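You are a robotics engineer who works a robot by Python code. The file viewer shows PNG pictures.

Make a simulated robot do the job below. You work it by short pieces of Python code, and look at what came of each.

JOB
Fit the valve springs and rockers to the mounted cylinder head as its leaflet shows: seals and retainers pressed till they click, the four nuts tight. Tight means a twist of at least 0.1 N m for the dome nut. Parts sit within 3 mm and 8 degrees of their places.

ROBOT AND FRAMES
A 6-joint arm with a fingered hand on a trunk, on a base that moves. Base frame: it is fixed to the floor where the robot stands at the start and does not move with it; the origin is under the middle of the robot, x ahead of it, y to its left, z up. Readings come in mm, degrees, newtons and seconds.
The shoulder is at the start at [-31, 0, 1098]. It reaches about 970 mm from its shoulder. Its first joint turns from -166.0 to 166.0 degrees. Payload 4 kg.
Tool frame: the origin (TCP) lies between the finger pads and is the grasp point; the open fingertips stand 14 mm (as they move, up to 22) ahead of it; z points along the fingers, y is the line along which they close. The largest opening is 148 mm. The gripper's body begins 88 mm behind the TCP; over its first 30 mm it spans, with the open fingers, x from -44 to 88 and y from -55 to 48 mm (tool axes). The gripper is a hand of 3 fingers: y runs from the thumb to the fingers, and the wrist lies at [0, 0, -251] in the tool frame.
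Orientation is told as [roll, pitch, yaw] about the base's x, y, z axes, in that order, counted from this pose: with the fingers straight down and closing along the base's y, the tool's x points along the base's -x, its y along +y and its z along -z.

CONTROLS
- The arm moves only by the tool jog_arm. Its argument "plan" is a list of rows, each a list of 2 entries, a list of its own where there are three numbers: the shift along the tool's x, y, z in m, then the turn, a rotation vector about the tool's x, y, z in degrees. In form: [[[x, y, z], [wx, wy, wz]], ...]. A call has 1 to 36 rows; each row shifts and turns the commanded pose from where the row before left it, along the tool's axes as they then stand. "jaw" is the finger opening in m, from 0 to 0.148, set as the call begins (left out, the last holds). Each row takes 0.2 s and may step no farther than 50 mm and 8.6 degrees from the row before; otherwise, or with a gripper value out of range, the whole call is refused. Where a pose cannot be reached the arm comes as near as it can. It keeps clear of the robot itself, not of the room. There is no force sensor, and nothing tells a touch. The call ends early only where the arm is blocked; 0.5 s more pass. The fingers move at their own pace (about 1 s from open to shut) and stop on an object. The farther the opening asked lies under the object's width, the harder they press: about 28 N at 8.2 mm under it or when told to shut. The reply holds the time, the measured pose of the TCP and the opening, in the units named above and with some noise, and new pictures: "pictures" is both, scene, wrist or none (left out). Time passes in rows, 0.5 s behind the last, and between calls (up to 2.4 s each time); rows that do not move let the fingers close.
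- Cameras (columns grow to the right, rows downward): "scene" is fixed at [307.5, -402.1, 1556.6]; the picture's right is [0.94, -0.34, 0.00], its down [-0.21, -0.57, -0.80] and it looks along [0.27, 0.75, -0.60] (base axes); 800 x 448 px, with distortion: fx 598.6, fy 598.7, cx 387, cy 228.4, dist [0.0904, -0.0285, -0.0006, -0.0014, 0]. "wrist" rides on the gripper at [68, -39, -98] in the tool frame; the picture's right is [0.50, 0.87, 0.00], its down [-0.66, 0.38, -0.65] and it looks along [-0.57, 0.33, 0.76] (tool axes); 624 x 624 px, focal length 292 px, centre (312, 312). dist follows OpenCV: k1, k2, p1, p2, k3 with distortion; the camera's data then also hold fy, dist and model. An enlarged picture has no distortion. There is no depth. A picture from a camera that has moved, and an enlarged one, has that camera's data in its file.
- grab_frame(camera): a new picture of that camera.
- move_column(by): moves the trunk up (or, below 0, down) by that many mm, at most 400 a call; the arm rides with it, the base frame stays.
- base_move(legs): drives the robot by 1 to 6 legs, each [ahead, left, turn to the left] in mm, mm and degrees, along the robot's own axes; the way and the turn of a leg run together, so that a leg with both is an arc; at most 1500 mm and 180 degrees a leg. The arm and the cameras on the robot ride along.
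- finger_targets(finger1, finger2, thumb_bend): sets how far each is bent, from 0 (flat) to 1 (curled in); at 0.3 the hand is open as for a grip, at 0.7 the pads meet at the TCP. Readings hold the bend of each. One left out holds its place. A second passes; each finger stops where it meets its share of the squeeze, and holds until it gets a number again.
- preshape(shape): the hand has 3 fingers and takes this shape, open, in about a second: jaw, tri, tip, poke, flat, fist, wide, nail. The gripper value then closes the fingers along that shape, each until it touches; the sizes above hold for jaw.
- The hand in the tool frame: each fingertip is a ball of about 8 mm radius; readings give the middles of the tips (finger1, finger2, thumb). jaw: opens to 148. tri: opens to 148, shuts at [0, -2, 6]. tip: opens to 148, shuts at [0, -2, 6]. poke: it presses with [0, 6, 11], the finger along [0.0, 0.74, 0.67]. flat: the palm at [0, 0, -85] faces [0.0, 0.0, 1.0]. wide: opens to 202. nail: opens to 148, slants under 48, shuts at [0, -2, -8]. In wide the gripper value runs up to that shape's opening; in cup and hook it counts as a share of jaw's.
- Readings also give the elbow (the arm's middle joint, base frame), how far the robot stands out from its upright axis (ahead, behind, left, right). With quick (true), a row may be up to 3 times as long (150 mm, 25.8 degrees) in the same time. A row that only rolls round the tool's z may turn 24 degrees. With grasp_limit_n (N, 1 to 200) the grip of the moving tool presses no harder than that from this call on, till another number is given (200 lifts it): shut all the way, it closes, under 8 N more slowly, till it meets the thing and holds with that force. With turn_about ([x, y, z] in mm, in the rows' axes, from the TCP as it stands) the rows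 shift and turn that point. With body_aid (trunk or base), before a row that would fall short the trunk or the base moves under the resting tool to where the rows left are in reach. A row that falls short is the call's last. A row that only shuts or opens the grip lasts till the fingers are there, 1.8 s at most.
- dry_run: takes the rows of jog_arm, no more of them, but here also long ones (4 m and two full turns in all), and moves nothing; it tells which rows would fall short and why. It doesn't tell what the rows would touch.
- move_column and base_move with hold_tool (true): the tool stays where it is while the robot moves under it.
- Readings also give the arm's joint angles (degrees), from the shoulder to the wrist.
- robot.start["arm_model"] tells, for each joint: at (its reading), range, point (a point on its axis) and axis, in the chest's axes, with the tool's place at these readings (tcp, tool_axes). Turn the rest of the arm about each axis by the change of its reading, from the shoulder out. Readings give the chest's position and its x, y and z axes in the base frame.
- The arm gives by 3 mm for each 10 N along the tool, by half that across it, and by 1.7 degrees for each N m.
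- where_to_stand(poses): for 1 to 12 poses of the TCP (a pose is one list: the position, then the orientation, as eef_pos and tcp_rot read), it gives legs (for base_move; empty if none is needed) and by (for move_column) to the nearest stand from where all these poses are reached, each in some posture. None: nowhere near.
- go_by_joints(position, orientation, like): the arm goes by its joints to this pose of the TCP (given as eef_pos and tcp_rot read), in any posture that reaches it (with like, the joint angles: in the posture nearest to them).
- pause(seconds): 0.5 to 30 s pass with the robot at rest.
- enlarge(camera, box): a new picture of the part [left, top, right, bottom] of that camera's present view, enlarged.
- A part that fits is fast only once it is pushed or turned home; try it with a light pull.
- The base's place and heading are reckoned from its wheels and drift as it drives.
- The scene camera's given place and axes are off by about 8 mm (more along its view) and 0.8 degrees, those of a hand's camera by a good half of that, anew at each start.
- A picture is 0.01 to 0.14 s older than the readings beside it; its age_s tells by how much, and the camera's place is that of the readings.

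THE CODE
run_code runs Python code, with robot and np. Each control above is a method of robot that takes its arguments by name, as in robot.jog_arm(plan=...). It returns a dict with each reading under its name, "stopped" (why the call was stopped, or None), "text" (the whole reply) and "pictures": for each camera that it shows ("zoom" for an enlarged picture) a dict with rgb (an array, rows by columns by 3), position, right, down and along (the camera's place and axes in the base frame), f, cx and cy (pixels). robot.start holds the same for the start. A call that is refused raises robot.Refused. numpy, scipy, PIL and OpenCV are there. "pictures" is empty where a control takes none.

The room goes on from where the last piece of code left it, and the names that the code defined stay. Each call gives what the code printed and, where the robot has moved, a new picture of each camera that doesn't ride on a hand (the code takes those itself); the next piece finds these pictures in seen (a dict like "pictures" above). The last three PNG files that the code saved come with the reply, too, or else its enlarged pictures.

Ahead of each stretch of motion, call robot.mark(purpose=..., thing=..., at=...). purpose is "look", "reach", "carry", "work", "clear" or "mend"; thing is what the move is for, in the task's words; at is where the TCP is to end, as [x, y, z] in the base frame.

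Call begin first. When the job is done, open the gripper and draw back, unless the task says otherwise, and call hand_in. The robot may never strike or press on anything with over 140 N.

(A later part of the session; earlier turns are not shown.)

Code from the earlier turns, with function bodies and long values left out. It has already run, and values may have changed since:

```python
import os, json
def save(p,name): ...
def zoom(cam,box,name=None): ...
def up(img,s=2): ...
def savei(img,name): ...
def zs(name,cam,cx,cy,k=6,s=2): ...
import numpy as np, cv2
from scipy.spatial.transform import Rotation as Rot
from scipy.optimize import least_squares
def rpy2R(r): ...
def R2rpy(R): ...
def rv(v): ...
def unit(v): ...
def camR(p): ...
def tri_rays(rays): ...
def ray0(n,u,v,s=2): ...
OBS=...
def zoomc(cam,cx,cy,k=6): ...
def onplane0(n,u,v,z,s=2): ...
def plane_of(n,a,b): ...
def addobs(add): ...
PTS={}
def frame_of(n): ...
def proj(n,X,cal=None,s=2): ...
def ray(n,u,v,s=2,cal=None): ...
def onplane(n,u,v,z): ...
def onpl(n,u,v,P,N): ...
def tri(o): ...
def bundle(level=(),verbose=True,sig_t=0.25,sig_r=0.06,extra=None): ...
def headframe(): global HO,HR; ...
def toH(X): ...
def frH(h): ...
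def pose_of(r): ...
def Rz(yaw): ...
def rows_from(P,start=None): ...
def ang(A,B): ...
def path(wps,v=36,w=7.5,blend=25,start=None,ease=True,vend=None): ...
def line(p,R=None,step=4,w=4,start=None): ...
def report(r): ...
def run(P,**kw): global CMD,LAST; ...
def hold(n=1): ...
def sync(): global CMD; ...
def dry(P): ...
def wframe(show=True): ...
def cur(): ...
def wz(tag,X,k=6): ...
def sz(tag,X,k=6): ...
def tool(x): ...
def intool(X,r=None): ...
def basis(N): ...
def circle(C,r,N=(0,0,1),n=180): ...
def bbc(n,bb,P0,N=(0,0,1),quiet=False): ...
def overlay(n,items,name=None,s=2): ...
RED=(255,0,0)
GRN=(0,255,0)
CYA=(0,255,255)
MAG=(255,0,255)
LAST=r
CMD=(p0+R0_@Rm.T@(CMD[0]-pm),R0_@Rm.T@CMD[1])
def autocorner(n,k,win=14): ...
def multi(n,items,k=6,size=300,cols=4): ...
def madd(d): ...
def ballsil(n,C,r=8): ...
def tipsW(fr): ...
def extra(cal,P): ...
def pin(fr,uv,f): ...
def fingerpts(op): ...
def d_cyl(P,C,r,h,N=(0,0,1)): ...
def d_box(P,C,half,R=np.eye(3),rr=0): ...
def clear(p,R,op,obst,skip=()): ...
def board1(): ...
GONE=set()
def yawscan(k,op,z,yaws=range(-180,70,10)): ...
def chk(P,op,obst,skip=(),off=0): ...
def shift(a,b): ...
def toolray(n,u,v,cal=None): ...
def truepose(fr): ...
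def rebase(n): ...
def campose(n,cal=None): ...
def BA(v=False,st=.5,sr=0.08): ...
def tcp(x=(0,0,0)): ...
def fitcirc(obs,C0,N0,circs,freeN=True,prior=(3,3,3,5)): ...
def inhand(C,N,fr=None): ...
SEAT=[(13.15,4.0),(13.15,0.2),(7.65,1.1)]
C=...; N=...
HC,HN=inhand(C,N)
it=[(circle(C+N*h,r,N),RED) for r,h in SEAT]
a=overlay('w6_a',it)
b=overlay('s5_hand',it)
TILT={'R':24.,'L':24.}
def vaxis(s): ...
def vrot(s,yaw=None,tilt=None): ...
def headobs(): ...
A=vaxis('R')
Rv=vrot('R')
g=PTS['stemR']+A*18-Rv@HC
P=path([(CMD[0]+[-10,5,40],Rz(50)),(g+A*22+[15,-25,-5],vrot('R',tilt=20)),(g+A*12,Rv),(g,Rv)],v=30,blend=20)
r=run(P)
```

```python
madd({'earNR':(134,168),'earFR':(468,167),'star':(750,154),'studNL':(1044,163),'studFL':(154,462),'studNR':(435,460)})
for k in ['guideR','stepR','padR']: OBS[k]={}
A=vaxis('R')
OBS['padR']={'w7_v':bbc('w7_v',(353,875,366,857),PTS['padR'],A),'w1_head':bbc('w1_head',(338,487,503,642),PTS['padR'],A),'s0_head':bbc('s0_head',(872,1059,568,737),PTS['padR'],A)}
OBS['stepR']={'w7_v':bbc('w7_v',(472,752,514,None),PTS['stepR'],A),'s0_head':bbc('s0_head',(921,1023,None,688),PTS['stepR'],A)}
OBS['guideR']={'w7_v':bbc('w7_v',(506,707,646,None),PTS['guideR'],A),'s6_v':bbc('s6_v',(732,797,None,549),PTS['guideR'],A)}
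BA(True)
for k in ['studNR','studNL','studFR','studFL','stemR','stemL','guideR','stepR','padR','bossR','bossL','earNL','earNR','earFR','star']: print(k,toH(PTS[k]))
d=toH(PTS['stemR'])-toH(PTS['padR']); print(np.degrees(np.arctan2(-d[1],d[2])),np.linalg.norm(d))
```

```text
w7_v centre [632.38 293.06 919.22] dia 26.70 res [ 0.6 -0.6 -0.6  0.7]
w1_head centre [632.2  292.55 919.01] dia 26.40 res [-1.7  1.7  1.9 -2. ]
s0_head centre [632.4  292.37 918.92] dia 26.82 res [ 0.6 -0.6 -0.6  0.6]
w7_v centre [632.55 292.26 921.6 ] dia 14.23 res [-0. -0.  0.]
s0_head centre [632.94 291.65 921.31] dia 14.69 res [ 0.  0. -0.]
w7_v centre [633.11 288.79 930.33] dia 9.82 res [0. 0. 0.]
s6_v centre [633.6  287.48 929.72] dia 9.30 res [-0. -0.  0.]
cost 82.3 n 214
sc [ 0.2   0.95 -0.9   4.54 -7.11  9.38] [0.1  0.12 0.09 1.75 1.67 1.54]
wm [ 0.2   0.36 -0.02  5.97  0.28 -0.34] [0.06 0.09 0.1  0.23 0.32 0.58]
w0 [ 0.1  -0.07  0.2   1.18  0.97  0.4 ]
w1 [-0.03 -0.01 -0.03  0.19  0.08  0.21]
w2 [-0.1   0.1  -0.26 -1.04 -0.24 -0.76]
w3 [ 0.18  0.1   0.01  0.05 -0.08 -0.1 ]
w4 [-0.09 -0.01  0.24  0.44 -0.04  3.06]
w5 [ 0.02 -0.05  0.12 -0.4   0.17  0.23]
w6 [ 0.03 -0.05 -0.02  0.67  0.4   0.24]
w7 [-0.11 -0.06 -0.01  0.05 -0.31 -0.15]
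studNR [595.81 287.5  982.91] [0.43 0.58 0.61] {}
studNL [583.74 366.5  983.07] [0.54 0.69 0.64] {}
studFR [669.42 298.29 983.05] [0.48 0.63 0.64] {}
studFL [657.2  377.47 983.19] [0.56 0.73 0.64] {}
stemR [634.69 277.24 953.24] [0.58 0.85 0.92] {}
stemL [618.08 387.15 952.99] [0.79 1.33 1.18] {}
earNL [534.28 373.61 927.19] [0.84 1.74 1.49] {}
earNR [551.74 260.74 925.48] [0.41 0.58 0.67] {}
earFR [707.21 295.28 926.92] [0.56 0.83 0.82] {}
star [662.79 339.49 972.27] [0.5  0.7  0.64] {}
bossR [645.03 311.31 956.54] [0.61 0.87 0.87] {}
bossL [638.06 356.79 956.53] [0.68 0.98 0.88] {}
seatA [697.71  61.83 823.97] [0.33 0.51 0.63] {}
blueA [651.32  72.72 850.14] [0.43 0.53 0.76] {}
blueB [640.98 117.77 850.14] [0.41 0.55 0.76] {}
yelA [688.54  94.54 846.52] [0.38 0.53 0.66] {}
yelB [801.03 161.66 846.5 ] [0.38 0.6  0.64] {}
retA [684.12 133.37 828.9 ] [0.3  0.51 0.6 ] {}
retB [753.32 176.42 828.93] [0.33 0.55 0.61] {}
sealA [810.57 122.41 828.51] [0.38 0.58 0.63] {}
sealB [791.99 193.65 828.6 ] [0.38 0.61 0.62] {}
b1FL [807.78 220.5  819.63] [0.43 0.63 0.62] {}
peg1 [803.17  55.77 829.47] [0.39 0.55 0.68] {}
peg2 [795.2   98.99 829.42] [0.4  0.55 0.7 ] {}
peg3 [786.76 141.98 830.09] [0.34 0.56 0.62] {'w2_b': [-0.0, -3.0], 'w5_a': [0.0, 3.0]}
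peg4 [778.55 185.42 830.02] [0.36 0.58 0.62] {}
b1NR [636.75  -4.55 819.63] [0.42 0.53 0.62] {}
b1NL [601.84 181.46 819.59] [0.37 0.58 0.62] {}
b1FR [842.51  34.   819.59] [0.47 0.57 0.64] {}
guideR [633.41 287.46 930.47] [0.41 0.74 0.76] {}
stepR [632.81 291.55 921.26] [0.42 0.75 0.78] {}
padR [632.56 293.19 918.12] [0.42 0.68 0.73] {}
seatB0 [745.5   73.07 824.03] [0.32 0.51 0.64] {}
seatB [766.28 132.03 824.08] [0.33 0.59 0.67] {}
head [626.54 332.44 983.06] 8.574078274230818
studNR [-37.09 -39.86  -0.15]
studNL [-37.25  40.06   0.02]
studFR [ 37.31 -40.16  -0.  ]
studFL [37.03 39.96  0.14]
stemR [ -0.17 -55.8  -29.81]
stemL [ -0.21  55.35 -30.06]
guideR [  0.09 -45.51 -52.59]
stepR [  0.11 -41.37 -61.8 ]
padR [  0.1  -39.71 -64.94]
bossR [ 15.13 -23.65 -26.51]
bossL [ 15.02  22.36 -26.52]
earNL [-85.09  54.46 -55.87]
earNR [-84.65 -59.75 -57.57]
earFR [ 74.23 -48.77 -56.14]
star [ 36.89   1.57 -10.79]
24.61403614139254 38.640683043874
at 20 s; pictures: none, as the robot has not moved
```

```python
TILT['R']=24.8; TILT['L']=24.8
zr=HO[2]-57
print('rim in',[toH(onplane('w7_a',*uv,zr)).round(1) for uv in [(80,290),(300,251),(640,251),(1000,293),(1248,348)]])
print('rim out',[toH(onplane('w7_a',*uv,zr)).round(1) for uv in [(0,225),(280,172),(630,170),(1010,214),(1248,268)]])
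_ho=headobs
def headobs():
    o=_ho(); H=lambda f:(lambda P:f(toH(P)))
    def cr(P,su,sv):
        q=P-np.array([0,23*sv,-26.5]); a=np.clip(np.arctan2(q[:,1],-q[:,2]),-np.radians(70),np.radians(70))
        c=np.stack([np.clip(q[:,0]*su,10.7,15)*su,9.5*np.sin(a),-9.5*np.cos(a)],1); d=q-c
        return np.hypot(d[:,0],np.maximum(np.hypot(d[:,1],d[:,2])-1.2,0))
    for su in (1,-1):
        for sv in (1,-1): o['cradle%d%d'%(su,sv)]=H(lambda P,su=su,sv=sv:cr(P,su,sv))
    def rim(P):
        best=np.full(len(P),99.)
        for sv in (1,-1):
            for a,b in zip(RIM[:-1],RIM[1:]):
                a=np.array(a)*[1,sv];b=np.array(b)*[1,sv]; t=np.clip((P[:,:2]-a)@(b-a)/((b-a)@(b-a)),0,1); dx=np.linalg.norm(P[:,:2]-a-np.outer(t,b-a),axis=1)-3.3; dz=P[:,2]+56.8
                best=np.minimum(best,np.minimum(np.maximum(dx,dz),0)+np.hypot(np.maximum(dx,0),np.maximum(dz,0)))
        return best
    o['rim']=H(rim); return o
RIM=[(-79,0),(-79,55),(-30,69),(0,73.5),(25,73.5),(45,68),(62,55),(68,35),(70,0)]
it=[]
for su in (1,-1):
    for sv in (1,-1):
        it.append((circle(frH([15*su,23*sv,-26.5]),8.7,HR[:,0]),RED)); t=np.radians(np.linspace(-70,70,30))
        it.append((frH(np.stack([np.full(30,10.7*su),23*sv+10.7*np.sin(t),-26.5-10.7*np.cos(t)],1)),GRN))
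        it.append((frH([[37.3*su+a,40*sv+b,-11] for a,b in [(-10.7,-10.7),(-10.7,10.7),(10.7,10.7),(10.7,-10.7),(-10.7,-10.7)]]),CYA))
for sv in (1,-1): it.append((frH([[a,b*sv,-56.8] for a,b in RIM]),MAG))
for u in (-10,10): it.append((circle(frH([u,0,-50]),10,HR[:,0]),(255,255,0)))
overlay('s0_head',it); overlay('w1_head',it)
```

```text
rim in [array([ 43.1, -70.6, -57. ]), array([ 24.7, -74.6, -57. ]), array([ -1.8, -74.7, -57. ]), array([-30.6, -70.6, -57. ]), array([-52.1, -64.8, -57. ])]
rim out [array([ 47.3, -77. , -57. ]), array([ 24.8, -82. , -57. ]), array([ -1.3, -82.3, -57. ]), array([-30.2, -78.4, -57. ]), array([-49.9, -73.2, -57. ])]
at 20 s; pictures: s0_head.png, w1_head.png
```

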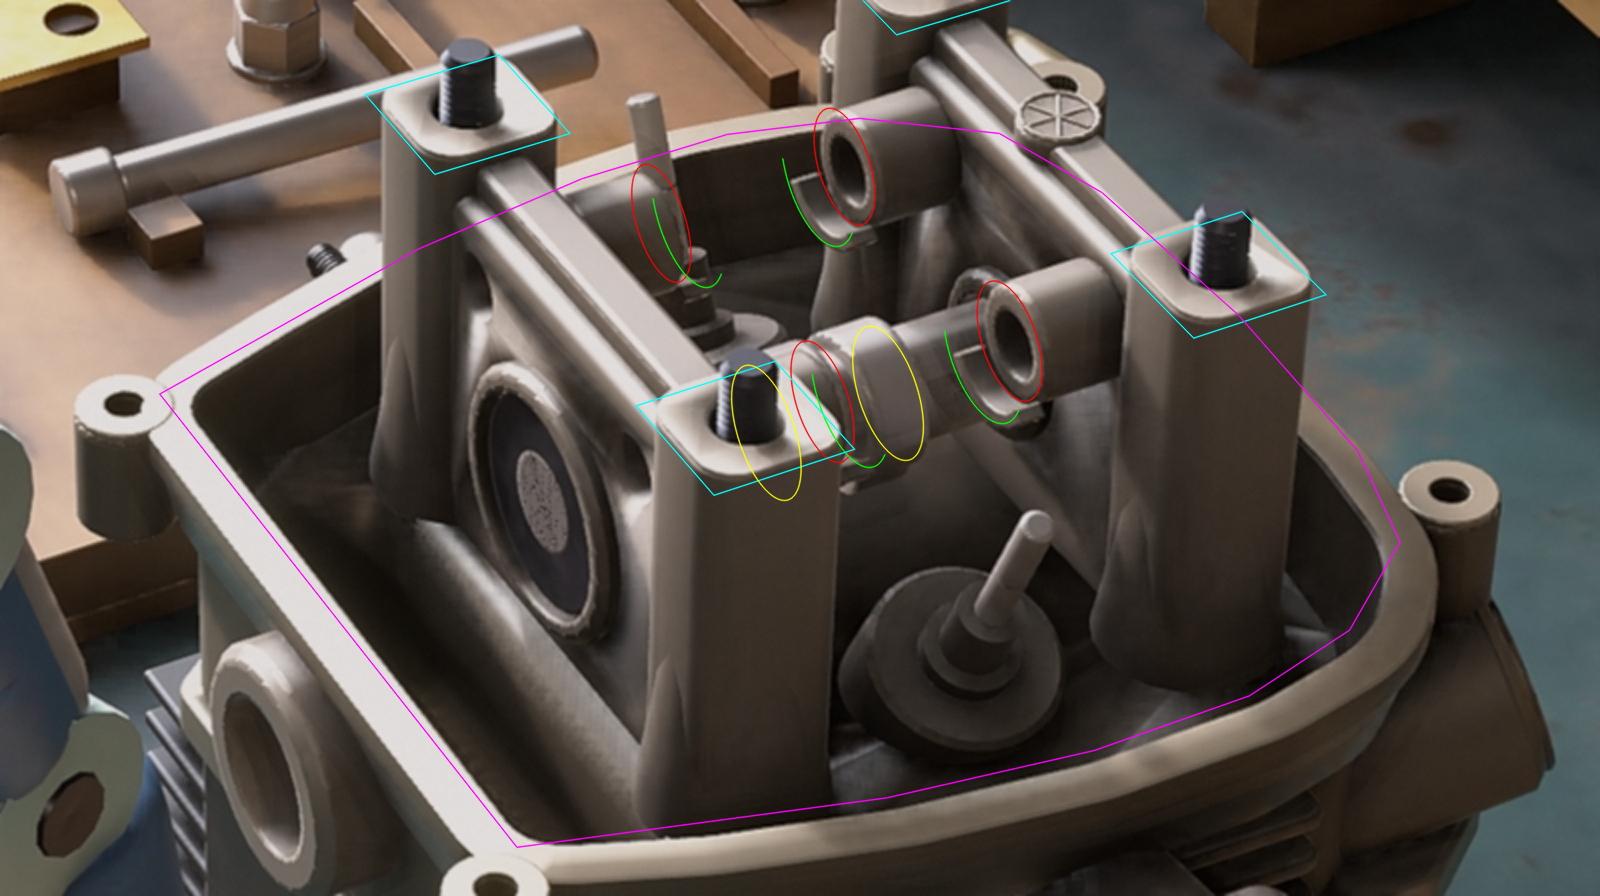

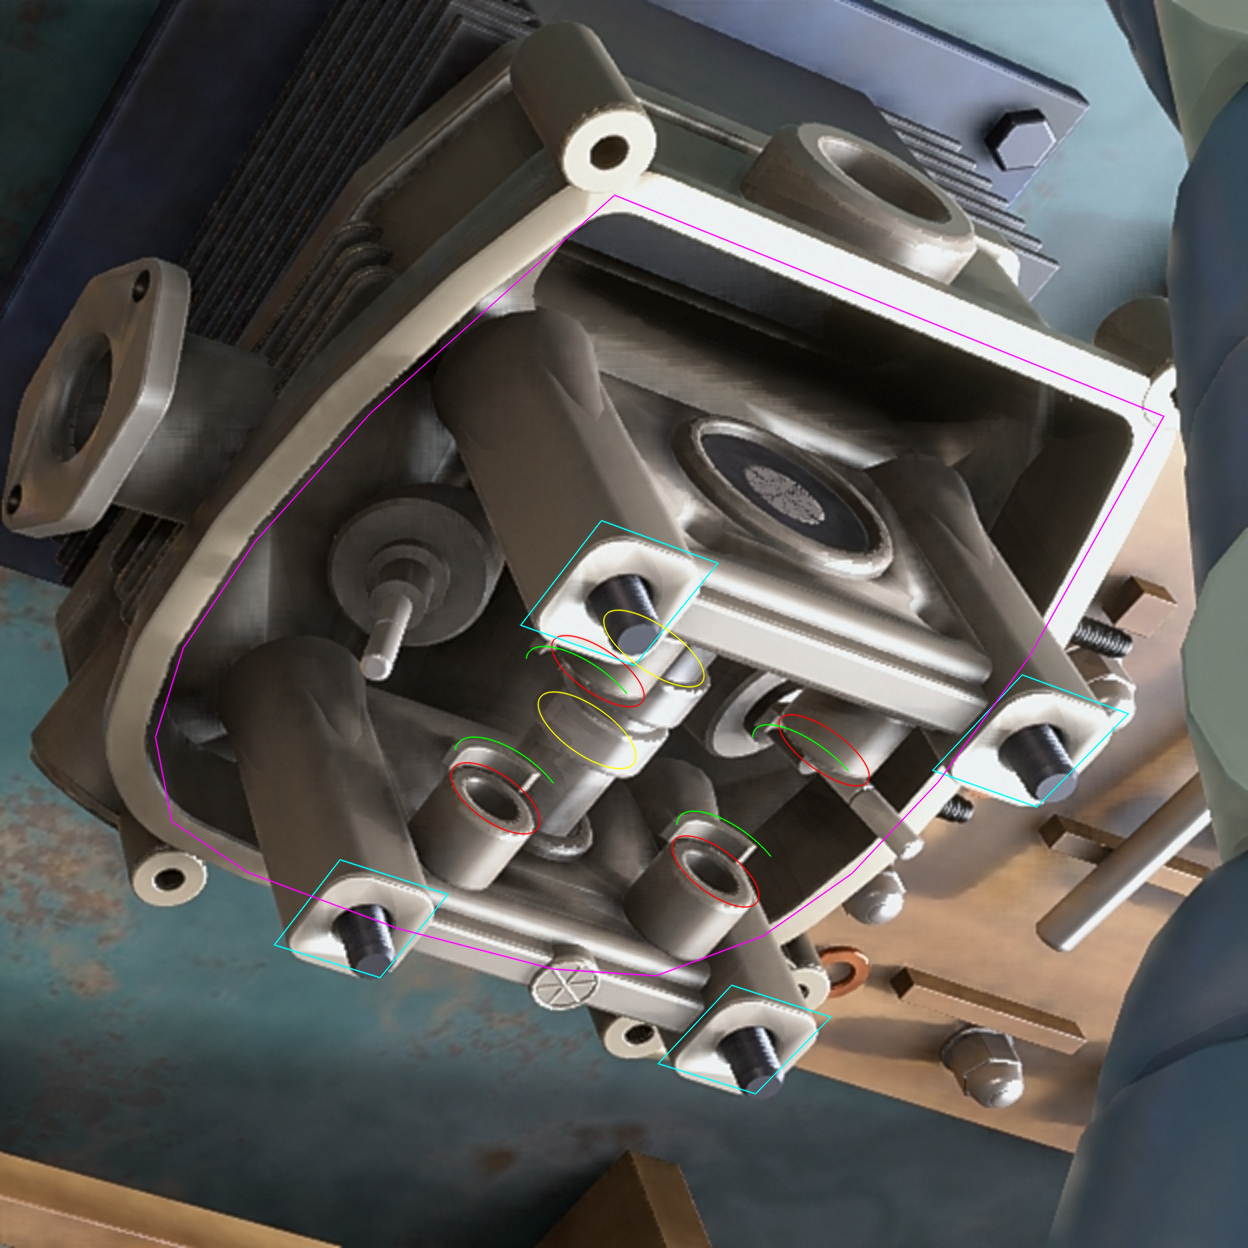

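```python
RIM=[(-79,0),(-79,57),(-51,69),(-30,74.5),(-1,78.5),(25,78.3),(45,73.5),(62,58),(68,35),(70,0)]
def headobs():
    o={}; H=lambda f:(lambda P:f(toH(P)))
    def cr(P,su,sv):
        q=P-np.array([0,23*sv,-26.5]); a=np.clip(np.arctan2(q[:,1],-q[:,2]),-np.radians(52),np.radians(52))
        c=np.stack([np.clip(q[:,0]*su,11.2,15)*su,9.3*np.sin(a),-9.3*np.cos(a)],1); d=q-c
        return np.hypot(d[:,0],np.maximum(np.hypot(d[:,1],d[:,2])-1.1,0))
    for su in (1,-1):
        for sv in (1,-1):
            nm=('F' if su>0 else 'N')+('L' if sv>0 else 'R')
            o['tower'+nm]=H(lambda P,su=su,sv=sv:d_box(P,[37.2*su,40*sv,-51],[5.5,5.5,35.5],rr=4.6))
            o['foot'+nm]=H(lambda P,su=su,sv=sv:d_cyl(P,[37.2*su,40*sv,-90],13,32))
            o['stud'+nm]=H(lambda P,su=su,sv=sv:d_cyl(P,[37.2*su,40*sv,-12],3.8,12))
            o['boss'+nm]=H(lambda P,su=su,sv=sv:d_cyl(P,[15*su,23*sv,-26.5],8.2,16,[su,0,0]))
            o['cradle'+nm]=H(lambda P,su=su,sv=sv:cr(P,su,sv))
        o['wall%d'%su]=H(lambda P,su=su:d_box(P,[37.2*su,0,-52],[6,40,39]))
    o['cam']=H(lambda P:d_cyl(P,[-30,0,-49],10.5,60,[1,0,0]))
    def rim(P):
        best=np.full(len(P),99.)
        for sv in (1,-1):
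            for a,b in zip(RIM[:-1],RIM[1:]):
                a=np.array(a)*[1,sv];b=np.array(b)*[1,sv]; t=np.clip((P[:,:2]-a)@(b-a)/((b-a)@(b-a)),0,1); dx=np.linalg.norm(P[:,:2]-a-np.outer(t,b-a),axis=1)-3.8; dz=P[:,2]+56.8
                best=np.minimum(best,np.minimum(np.maximum(dx,dz),0)+np.hypot(np.maximum(dx,0),np.maximum(dz,0)))
        return best
    o['rim']=H(rim); return o
def allclear(p,R,op,obst,lim=3):
    Q,RR=fingerpts(op); Q=p+Q@R.T; out=[]
    for k,f in obst.items():
        d=f(Q)-RR; i=d.argmin()
        if d[i]<lim: out.append('%s:f%d.%d %.1f'%(k,i//36,i%36//12,d[i]))
    return out
A=vaxis('R'); Rv=vrot('R'); ho=headobs()
for h in [30,20,15,10,6,3,0]:
    p=PTS['padR']+A*h-Rv@HC; print(h,allclear(p,Rv,13,ho),'| open',allclear(p,Rv,21,ho))
pt,Rt=truepose('w7'); print('true-cmd',pt-CMD[0],np.degrees(Rot.from_matrix(CMD[1].T@Rt).as_rotvec()))
C,N=fitcirc([('w7_a',0,(608,675)),('w7_a',1,(608,644)),('w7_a',2,(608,714)),('w7_a',2,(540,737)),('w7_a',2,(690,746)),('w7_a',2,(620,893)),('w7_a',2,(555,876)),('w7_a',2,(695,868)),('w7_a',0,(510,940)),('w7_a',0,(735,935)),('s6_v',1,(885,451)),('s6_v',1,(925,431))],pt+Rt@HC,Rt@HN,[(13.15,4.0),(13.15,0.2),(7.9,1.1)],prior=(1,1,.5,3)); inhand(C,N)
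P=line(PTS['padR']+A*3-Rv@HC,Rv,step=6); dry(P)
```

```text
30 [] | open []
20 [] | open []
15 ['cradleFR:f1.0 2.7'] | open ['cradleFR:f1.0 2.7']
10 ['cradleFR:f1.0 2.2', 'cradleNR:f1.0 2.8'] | open ['cradleFR:f1.0 2.5']
6 ['cradleFR:f1.0 2.1', 'cradleNR:f1.0 2.7'] | open ['cradleFR:f1.0 2.3', 'cradleNR:f1.0 2.9', 'rim:f0.0 2.8']
3 ['cradleFR:f1.0 2.0', 'cradleNR:f1.0 2.5', 'rim:f0.0 1.9'] | open ['cradleFR:f1.0 2.1', 'towerNR:f0.0 2.9', 'cradleNR:f1.0 2.7', 'rim:f0.0 0.8']
0 ['cradleFR:f1.0 1.7', 'towerNR:f0.0 2.4', 'footNR:f0.0 2.6', 'cradleNR:f1.0 2.3', 'rim:f0.0 0.7'] | open ['towerFR:f2.0 2.6', 'footFR:f2.0 2.3', 'cradleFR:f1.0 1.8', 'towerNR:f0.0 1.9', 'footNR:f0.0 1.6', 'cradleNR:f1.0 2.3', 'rim:f0.0 -1.0']
true-cmd [ 0.14 -0.42 -0.38] [ 0.1   0.08 -0.  ]
res px [-1.  0.  2. -0. -0.  0.  0.  1. -0. -1. -1.  0.] sd [0.22 0.08 0.3  0.48 0.96]
in hand [ 0.96 -0.29 16.19] axis [-0.04 -0.01 -1.  ] tilt 2.7
would fall short: row 6 (row 6: joint 6 at its end (1 is at the shoulder); short by 6.0 mm and 1.0 degrees; another posture of the arm reaches the last pose; with body_aid the robot looks for a place from which the rows are in reach)
fingertips at the last pose, as now bent (base frame): [[621.0, 280.0, 929.0], [631.0, 301.0, 937.0], [644.0, 285.0, 928.0]]
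at 20 s; pictures: scene
```

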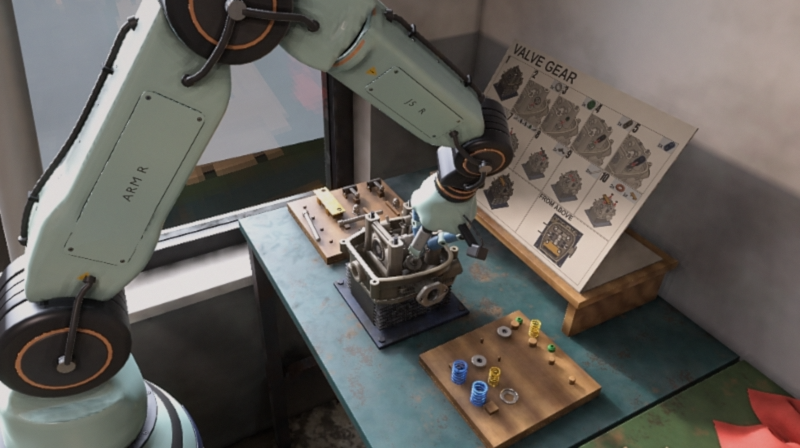

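```python
AM=robot.start['arm_model']
def fk(q,chest=None):
    T=np.eye(4)
    for i in range(7):
        a=np.array(AM['axis'][i]); 
        if not a.any(): continue
        Rr=rv(unit(a)*(q[i]-AM['at'][i])); p=np.array(AM['point'][i]); M=np.eye(4); M[:3,:3]=Rr; M[:3,3]=p-Rr@p; T=T@M
    cp=np.array(LAST['chest position']) if chest is None else chest[0]; cR=np.array(LAST['chest axes']).T if chest is None else chest[1]
    U,_,V=np.linalg.svd(np.array(AM['tool_axes']).T)
    return cp+cR@(T[:3,:3]@AM['tcp']+T[:3,3]), cR@T[:3,:3]@(U@V)
def ik(p,R,q0=None,chest=None):
    q0=np.array(LAST['joint angles'] if q0 is None else q0,float); idx=[0,1,3,4,5,6]
    def f(x):
        q=q0.copy(); q[idx]=x; a,B=fk(q,chest); return np.r_[a-p,np.degrees(Rot.from_matrix(B@R.T).as_rotvec())*5]
    s=least_squares(f,q0[idx]); q=q0.copy(); q[idx]=s.x; return q.round(1),round(float(np.linalg.norm(s.fun)),1)
print(ik(*CMD),LAST['joint angles'])
for yaw in (60,57):
    for h in (57,30,3):
        R=vrot('R',yaw); p=PTS['padR']+A*h-R@HC; print(yaw,h,ik(p,R),allclear(p,R,13,ho))
for yaw in (58,57,56):
    R=vrot('R',yaw); P=line(PTS['padR']+A*50-R@HC,R); P+=line(PTS['padR']+A*0-R@HC,R,step=6,start=P[-1]); print(yaw); dry(P)
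```

```text
(array([  -3.6,   18.5,    0. ,  103.7,   29. ,   54.8, -173. ]), 0.0) [-3.8, 18.3, 0.0, 104.1, 28.8, 54.3, -172.6]
60 57 (array([  -3.1,   18.7,    0. ,  103.6,   30. ,   55.1, -174. ]), 0.0) []
60 30 (array([  -4.5,   20.9,    0. ,  104.9,   31.3,   51.6, -175. ]), 0.0) []
60 3 (array([  -5.8,   23.2,    0. ,  105.9,   32.9,   48.2, -176.1]), 0.0) ['cradleFR:f1.0 2.0', 'cradleNR:f1.0 2.5', 'rim:f0.0 1.9']
57 57 (array([  -3.1,   18.8,    0. ,  103.6,   30. ,   55.1, -171. ]), 0.0) []
57 30 (array([  -4.5,   20.9,    0. ,  104.9,   31.3,   51.6, -172. ]), 0.0) []
57 3 (array([  -5.8,   23.2,    0. ,  105.9,   32.9,   48.2, -173.1]), 0.0) ['cradleFR:f1.0 0.6', 'towerNR:f0.0 2.2']
58
every row is in reach
57
every row is in reach
56
every row is in reach
at 20 s; pictures: scene
```

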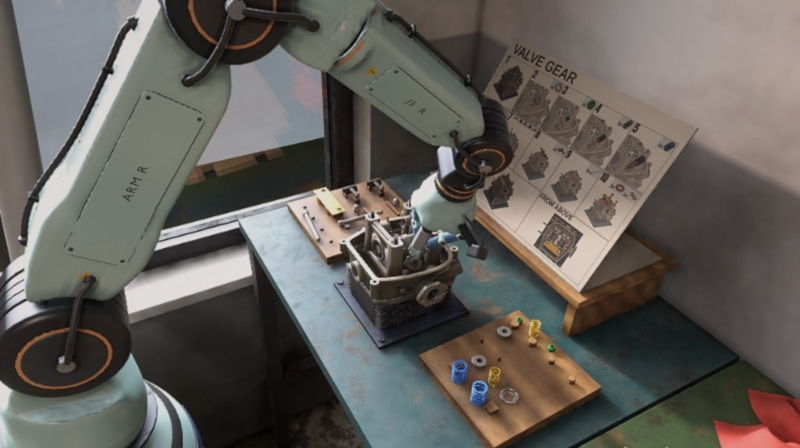

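```python
Rv=vrot('R',57.3); HC=np.array([0.98,-0.32,16.1])
def vpose(h,s='R',du=0,dn=0): 
    A=vaxis(s); nin=np.cross(A,HR[:,0])*(1 if s=='R' else -1)
    return PTS['pad'+s]+A*h+HR[:,0]*du+nin*dn-Rv@HC
P=line(vpose(46),Rv,step=6); P+=line(vpose(7.5),Rv,step=5.5,start=P[-1])
robot.mark(purpose='carry',thing='spring seat',at=vpose(0).tolist())
r=run(P); print(r['fingertips'],r['joint angles'])
wframe(False); wz('a',PTS['padR']+A*5,4); multi('wrist',[(k,PTS[k]) for k in ['earNR','earFR','studNR','studFR']]); sz('v',PTS['padR']+A*10,6)
```

```text
t 22.0 pos [632.9 285.5 939.3] rot [14.2, -20.2, 62.9] grip 17.5 | meas-cmd (tool) [-0.21  1.4   1.16] [-0.04  0.36  0.48] stopped None
[[14.0, 6.5, 3.5], [-12.4, 6.6, 5.2], [0.1, -13.9, 5.3]] [-5.9, 23.0, 0.0, 105.6, 32.0, 48.8, -172.1]
frame w8
s7_v
at 22 s; pictures: scene, w8_a.png, multi.png, s7_v.png
```

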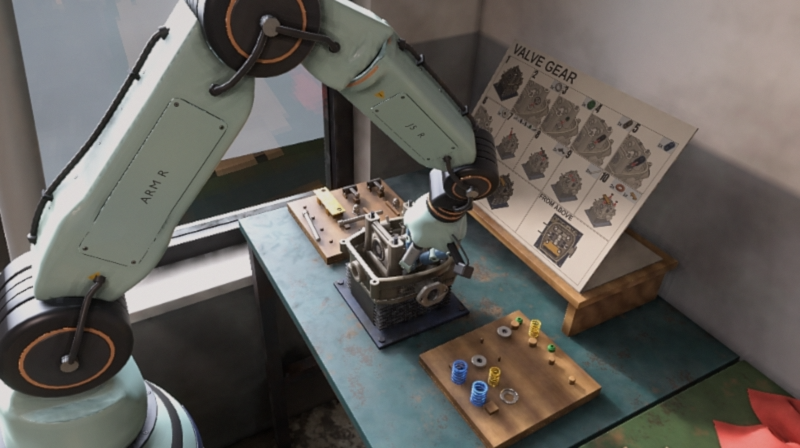

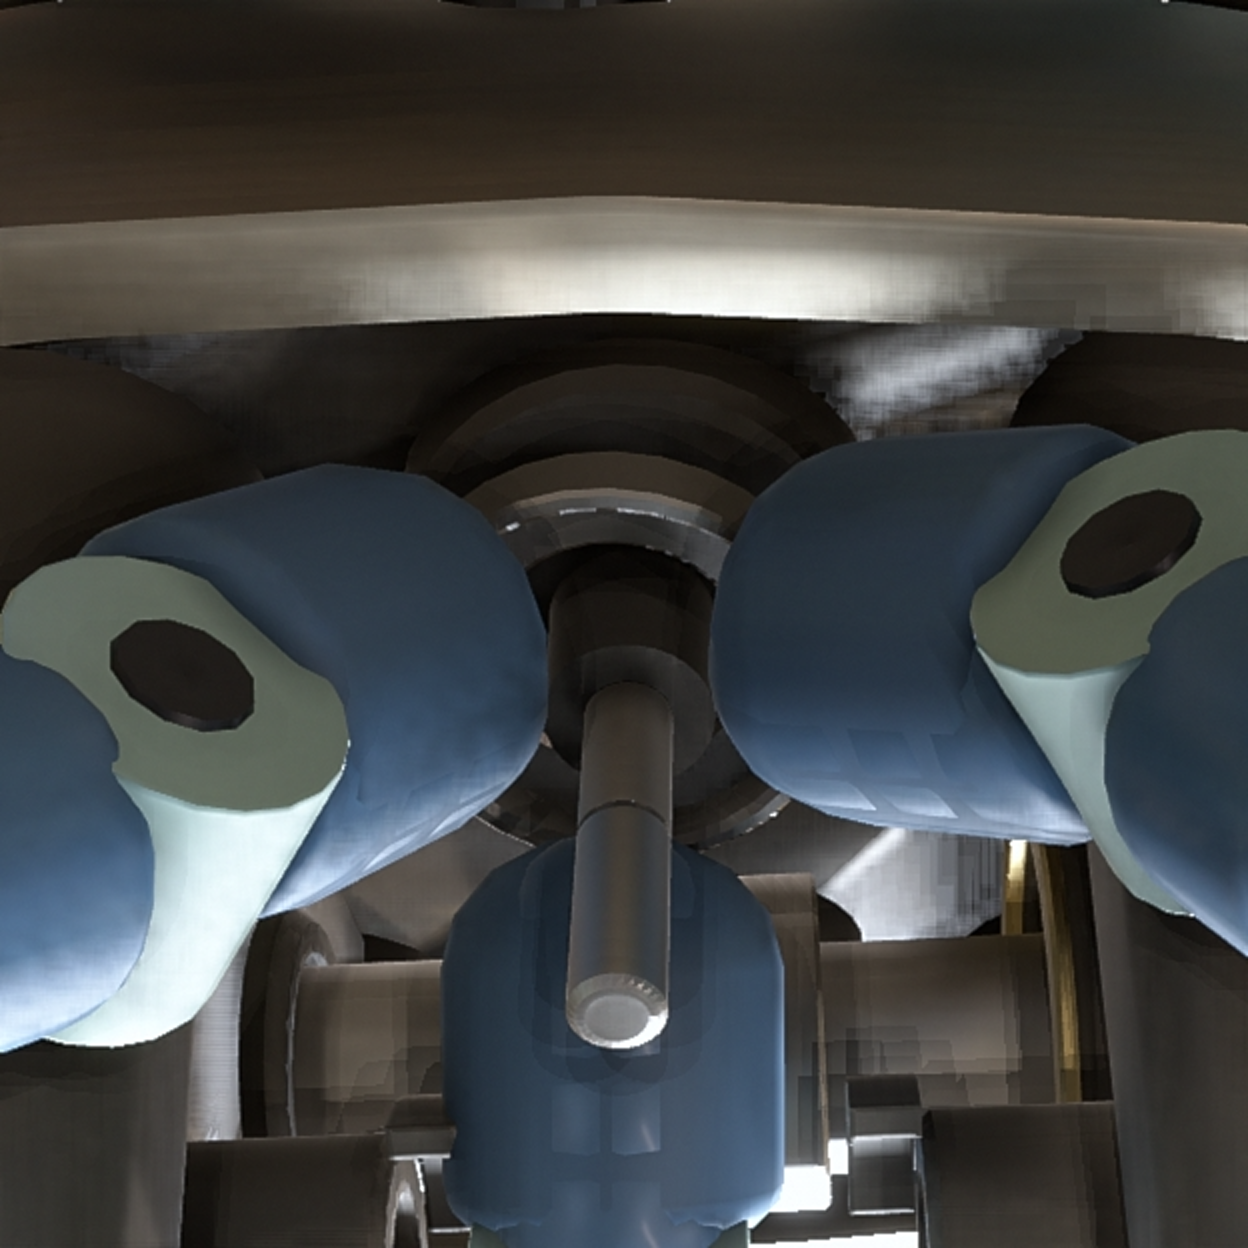

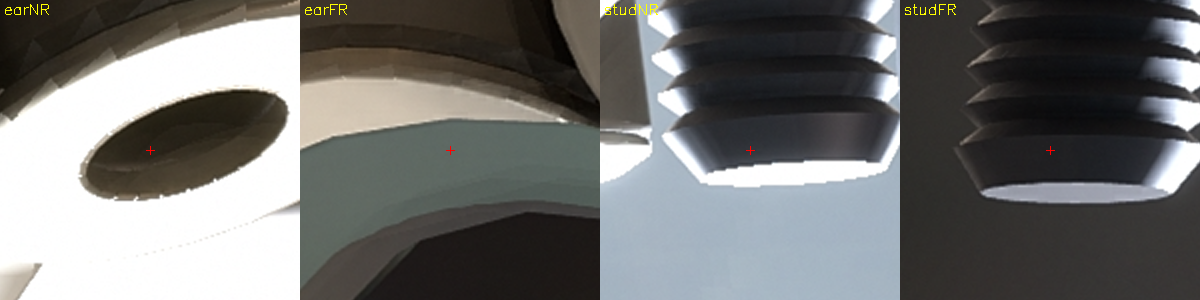

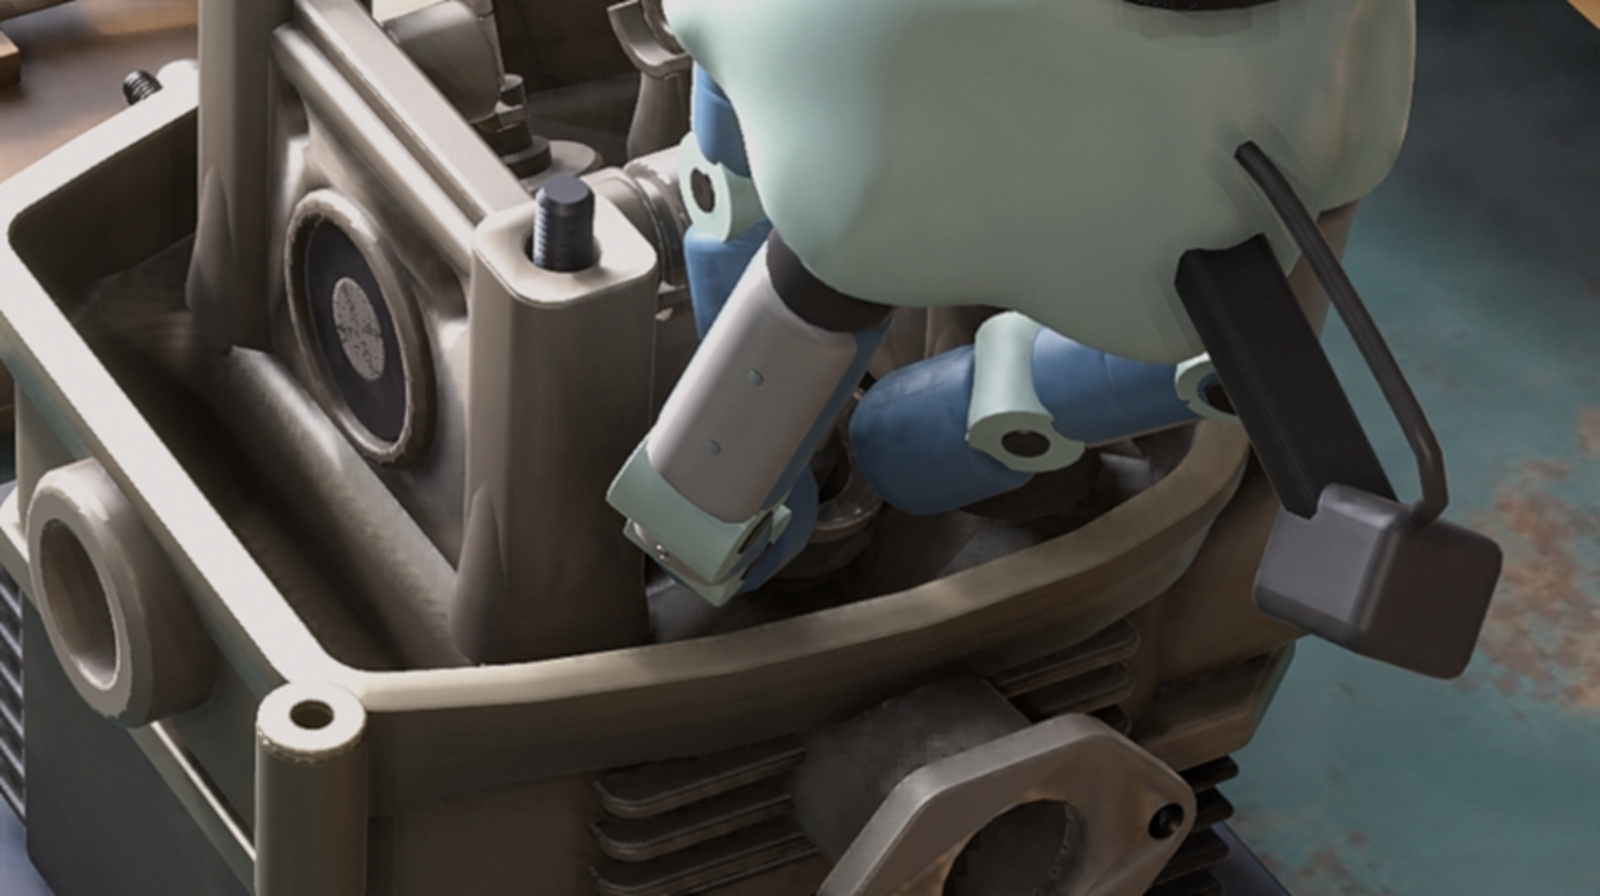

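```python
madd({'earNR':(184,144),'studNR':(795,173),'studFR':(1077,193)})
addobs({'w8_a':{'stemR':(616,1015),'guideR':bbc('w8_a',(549,712,644,None),PTS['guideR'],A)}})
BA()
def vrel(X,s='R'):
    A=vaxis(s); nin=np.cross(A,HR[:,0])*(1 if s=='R' else -1); d=np.asarray(X)-PTS['pad'+s]; return np.array([d@HR[:,0],d@nin,d@A])
for k in ['stemR','guideR','stepR','padR','studNR','studFR']: print(k,toH(PTS[k]),vrel(PTS[k]))
pt,Rt=truepose(cur()); print('true-cmd',pt-CMD[0],np.degrees(Rot.from_matrix(CMD[1].T@Rt).as_rotvec()),'seat',vrel(pt+Rt@HC))
```

```text
w8_a centre [632.73 287.66 930.61] dia 9.25 res [-0.  0.  0.]
cost 93.4 n 224
sc [ 0.23  0.96 -0.86  4.25 -7.24  9.24] [0.1  0.11 0.08 1.73 1.64 1.5 ]
wm [ 0.18  0.37  0.05  5.92  0.22 -0.27] [0.06 0.09 0.09 0.23 0.32 0.56]
w5 [ 0.02 -0.05  0.13 -0.45  0.16  0.27]
w6 [ 0.03 -0.05 -0.01  0.62  0.4   0.26]
w7 [-0.05 -0.15 -0.   -0.21 -0.74  0.18]
w8 [-0.05  0.22 -0.05  0.62  0.52 -0.33]
head [626.28 331.79 983.71] 8.459026955041104
stemR [  0.46 -55.1  -30.51] [ 0.13  0.24 38.  ]
guideR [  0.36 -44.92 -53.05] [ 0.03  0.03 13.27]
stepR [  0.34 -41.05 -61.97] [ 0.01 -0.19  3.54]
padR [  0.33 -39.38 -65.11] [0. 0. 0.]
studNR [-36.91 -39.89  -0.23] [-37.24  26.75  59.11]
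studFR [ 37.08 -40.19   0.15] [36.75 26.64 59.58]
true-cmd [ 0.5   0.48 -0.4 ] [-0.14  0.11  0.14] seat [0.73 0.24 6.4 ]
at 22 s; pictures: none, as the robot has not moved
```

```python
def vdir(du,dn,dh,s='R'):
    A=vaxis(s); nin=np.cross(A,HR[:,0])*(1 if s=='R' else -1); return HR[:,0]*du+nin*dn+A*dh
P=line(CMD[0]+vdir(-.85,-.2,-1.5),step=3); P+=line(P[-1][0]+vdir(0,0,-4.9),step=2.5,start=P[-1])
r=run(P); print(r['fingertips'])
wframe(False); wz('a',PTS['padR']+A*5,6)
```

```text
t 23.0 pos [633.1 287.8 935. ] rot [14.2, -20.2, 62.9] grip 17.4 | meas-cmd (tool) [-1.32  0.47 -0.4 ] [-0.04  0.36  0.48] stopped None
[[14.0, 6.5, 3.5], [-12.4, 6.6, 5.2], [0.1, -13.9, 5.3]]
frame w9
at 23 s; pictures: scene, w9_a.png
```

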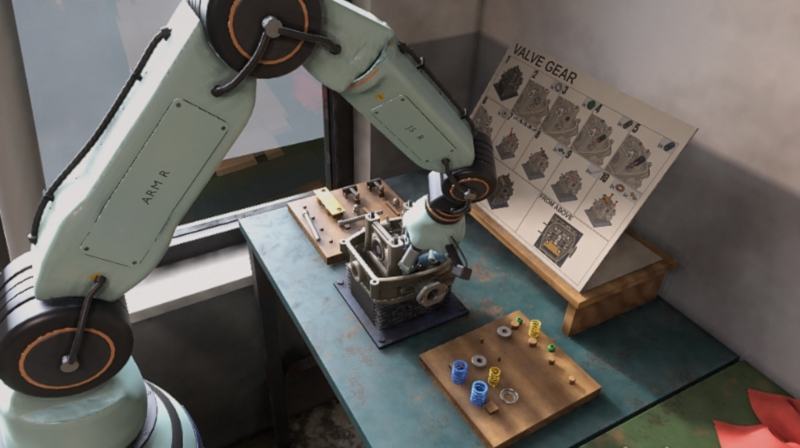

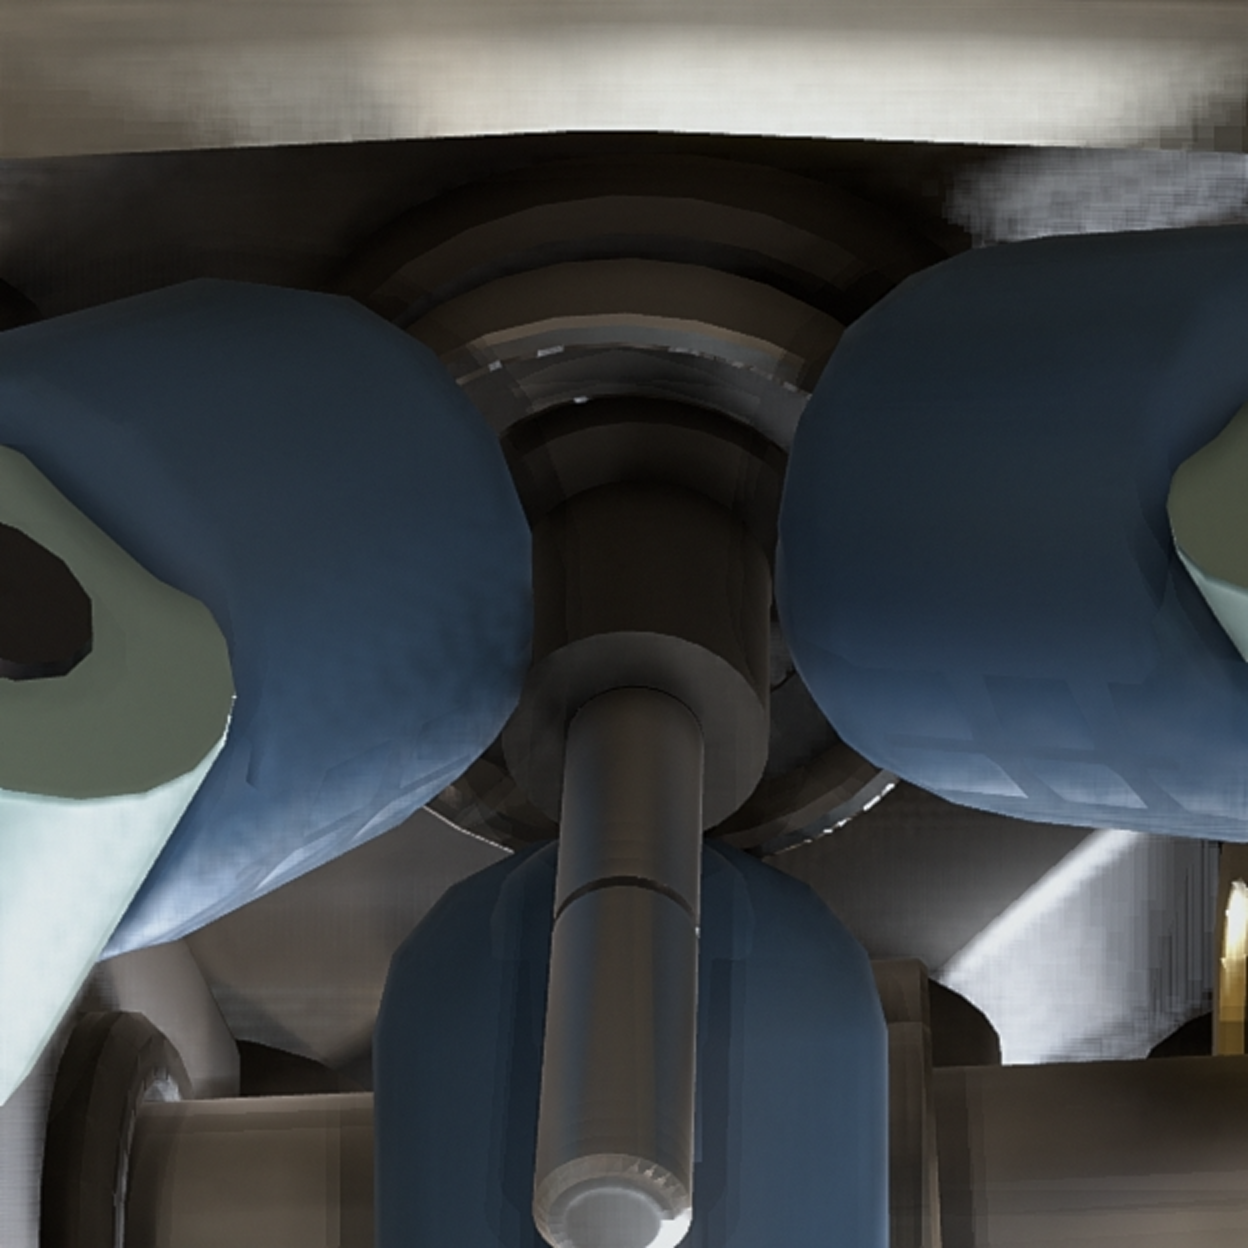

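```python
r=run(line(CMD[0]+vdir(0,0,-2.2),step=1.2)); print(r['fingertips'])
robot.mark(purpose='clear',thing='spring seat',at=vpose(48).tolist())
r=run(hold(1),jaw=0.024); print(r['fingertips'])
P=line(vpose(12),Rv,step=5); P+=line(vpose(48),Rv,step=12,start=P[-1])
r=run(P)
wframe(False); wz('a',PTS['padR']+A*18,4.5); sz('v',PTS['padR']+A*10,6)
```

```text
t 23.4 pos [633.1 287.8 934.6] rot [14.1, -20.3, 62.9] grip 17.6 | meas-cmd (tool) [-1.18  0.38 -2.24] [0.06 0.27 0.46] stopped None
[[13.5, 8.9, 3.8], [-12.4, 6.6, 5.2], [-0.4, -12.5, 3.6]]
t 24.5 pos [631.2 288.5 932.4] rot [14.2, -20.2, 62.9] grip 23.6 | meas-cmd (tool) [-0.19  1.86  0.17] [-0.04  0.36  0.48] stopped None
[[17.3, 9.6, 6.3], [-18.1, 10.8, 6.3], [0.5, -22.5, 7.2]]
t 26.2 pos [635.5 268.3 978.1] rot [14.0, -20.5, 63.2] grip 22.6 | meas-cmd (tool) [-0.8   1.48 -0.29] [0.05 0.14 0.14] stopped None
frame w10
s8_v
at 26 s; pictures: scene, w10_a.png, s8_v.png
```

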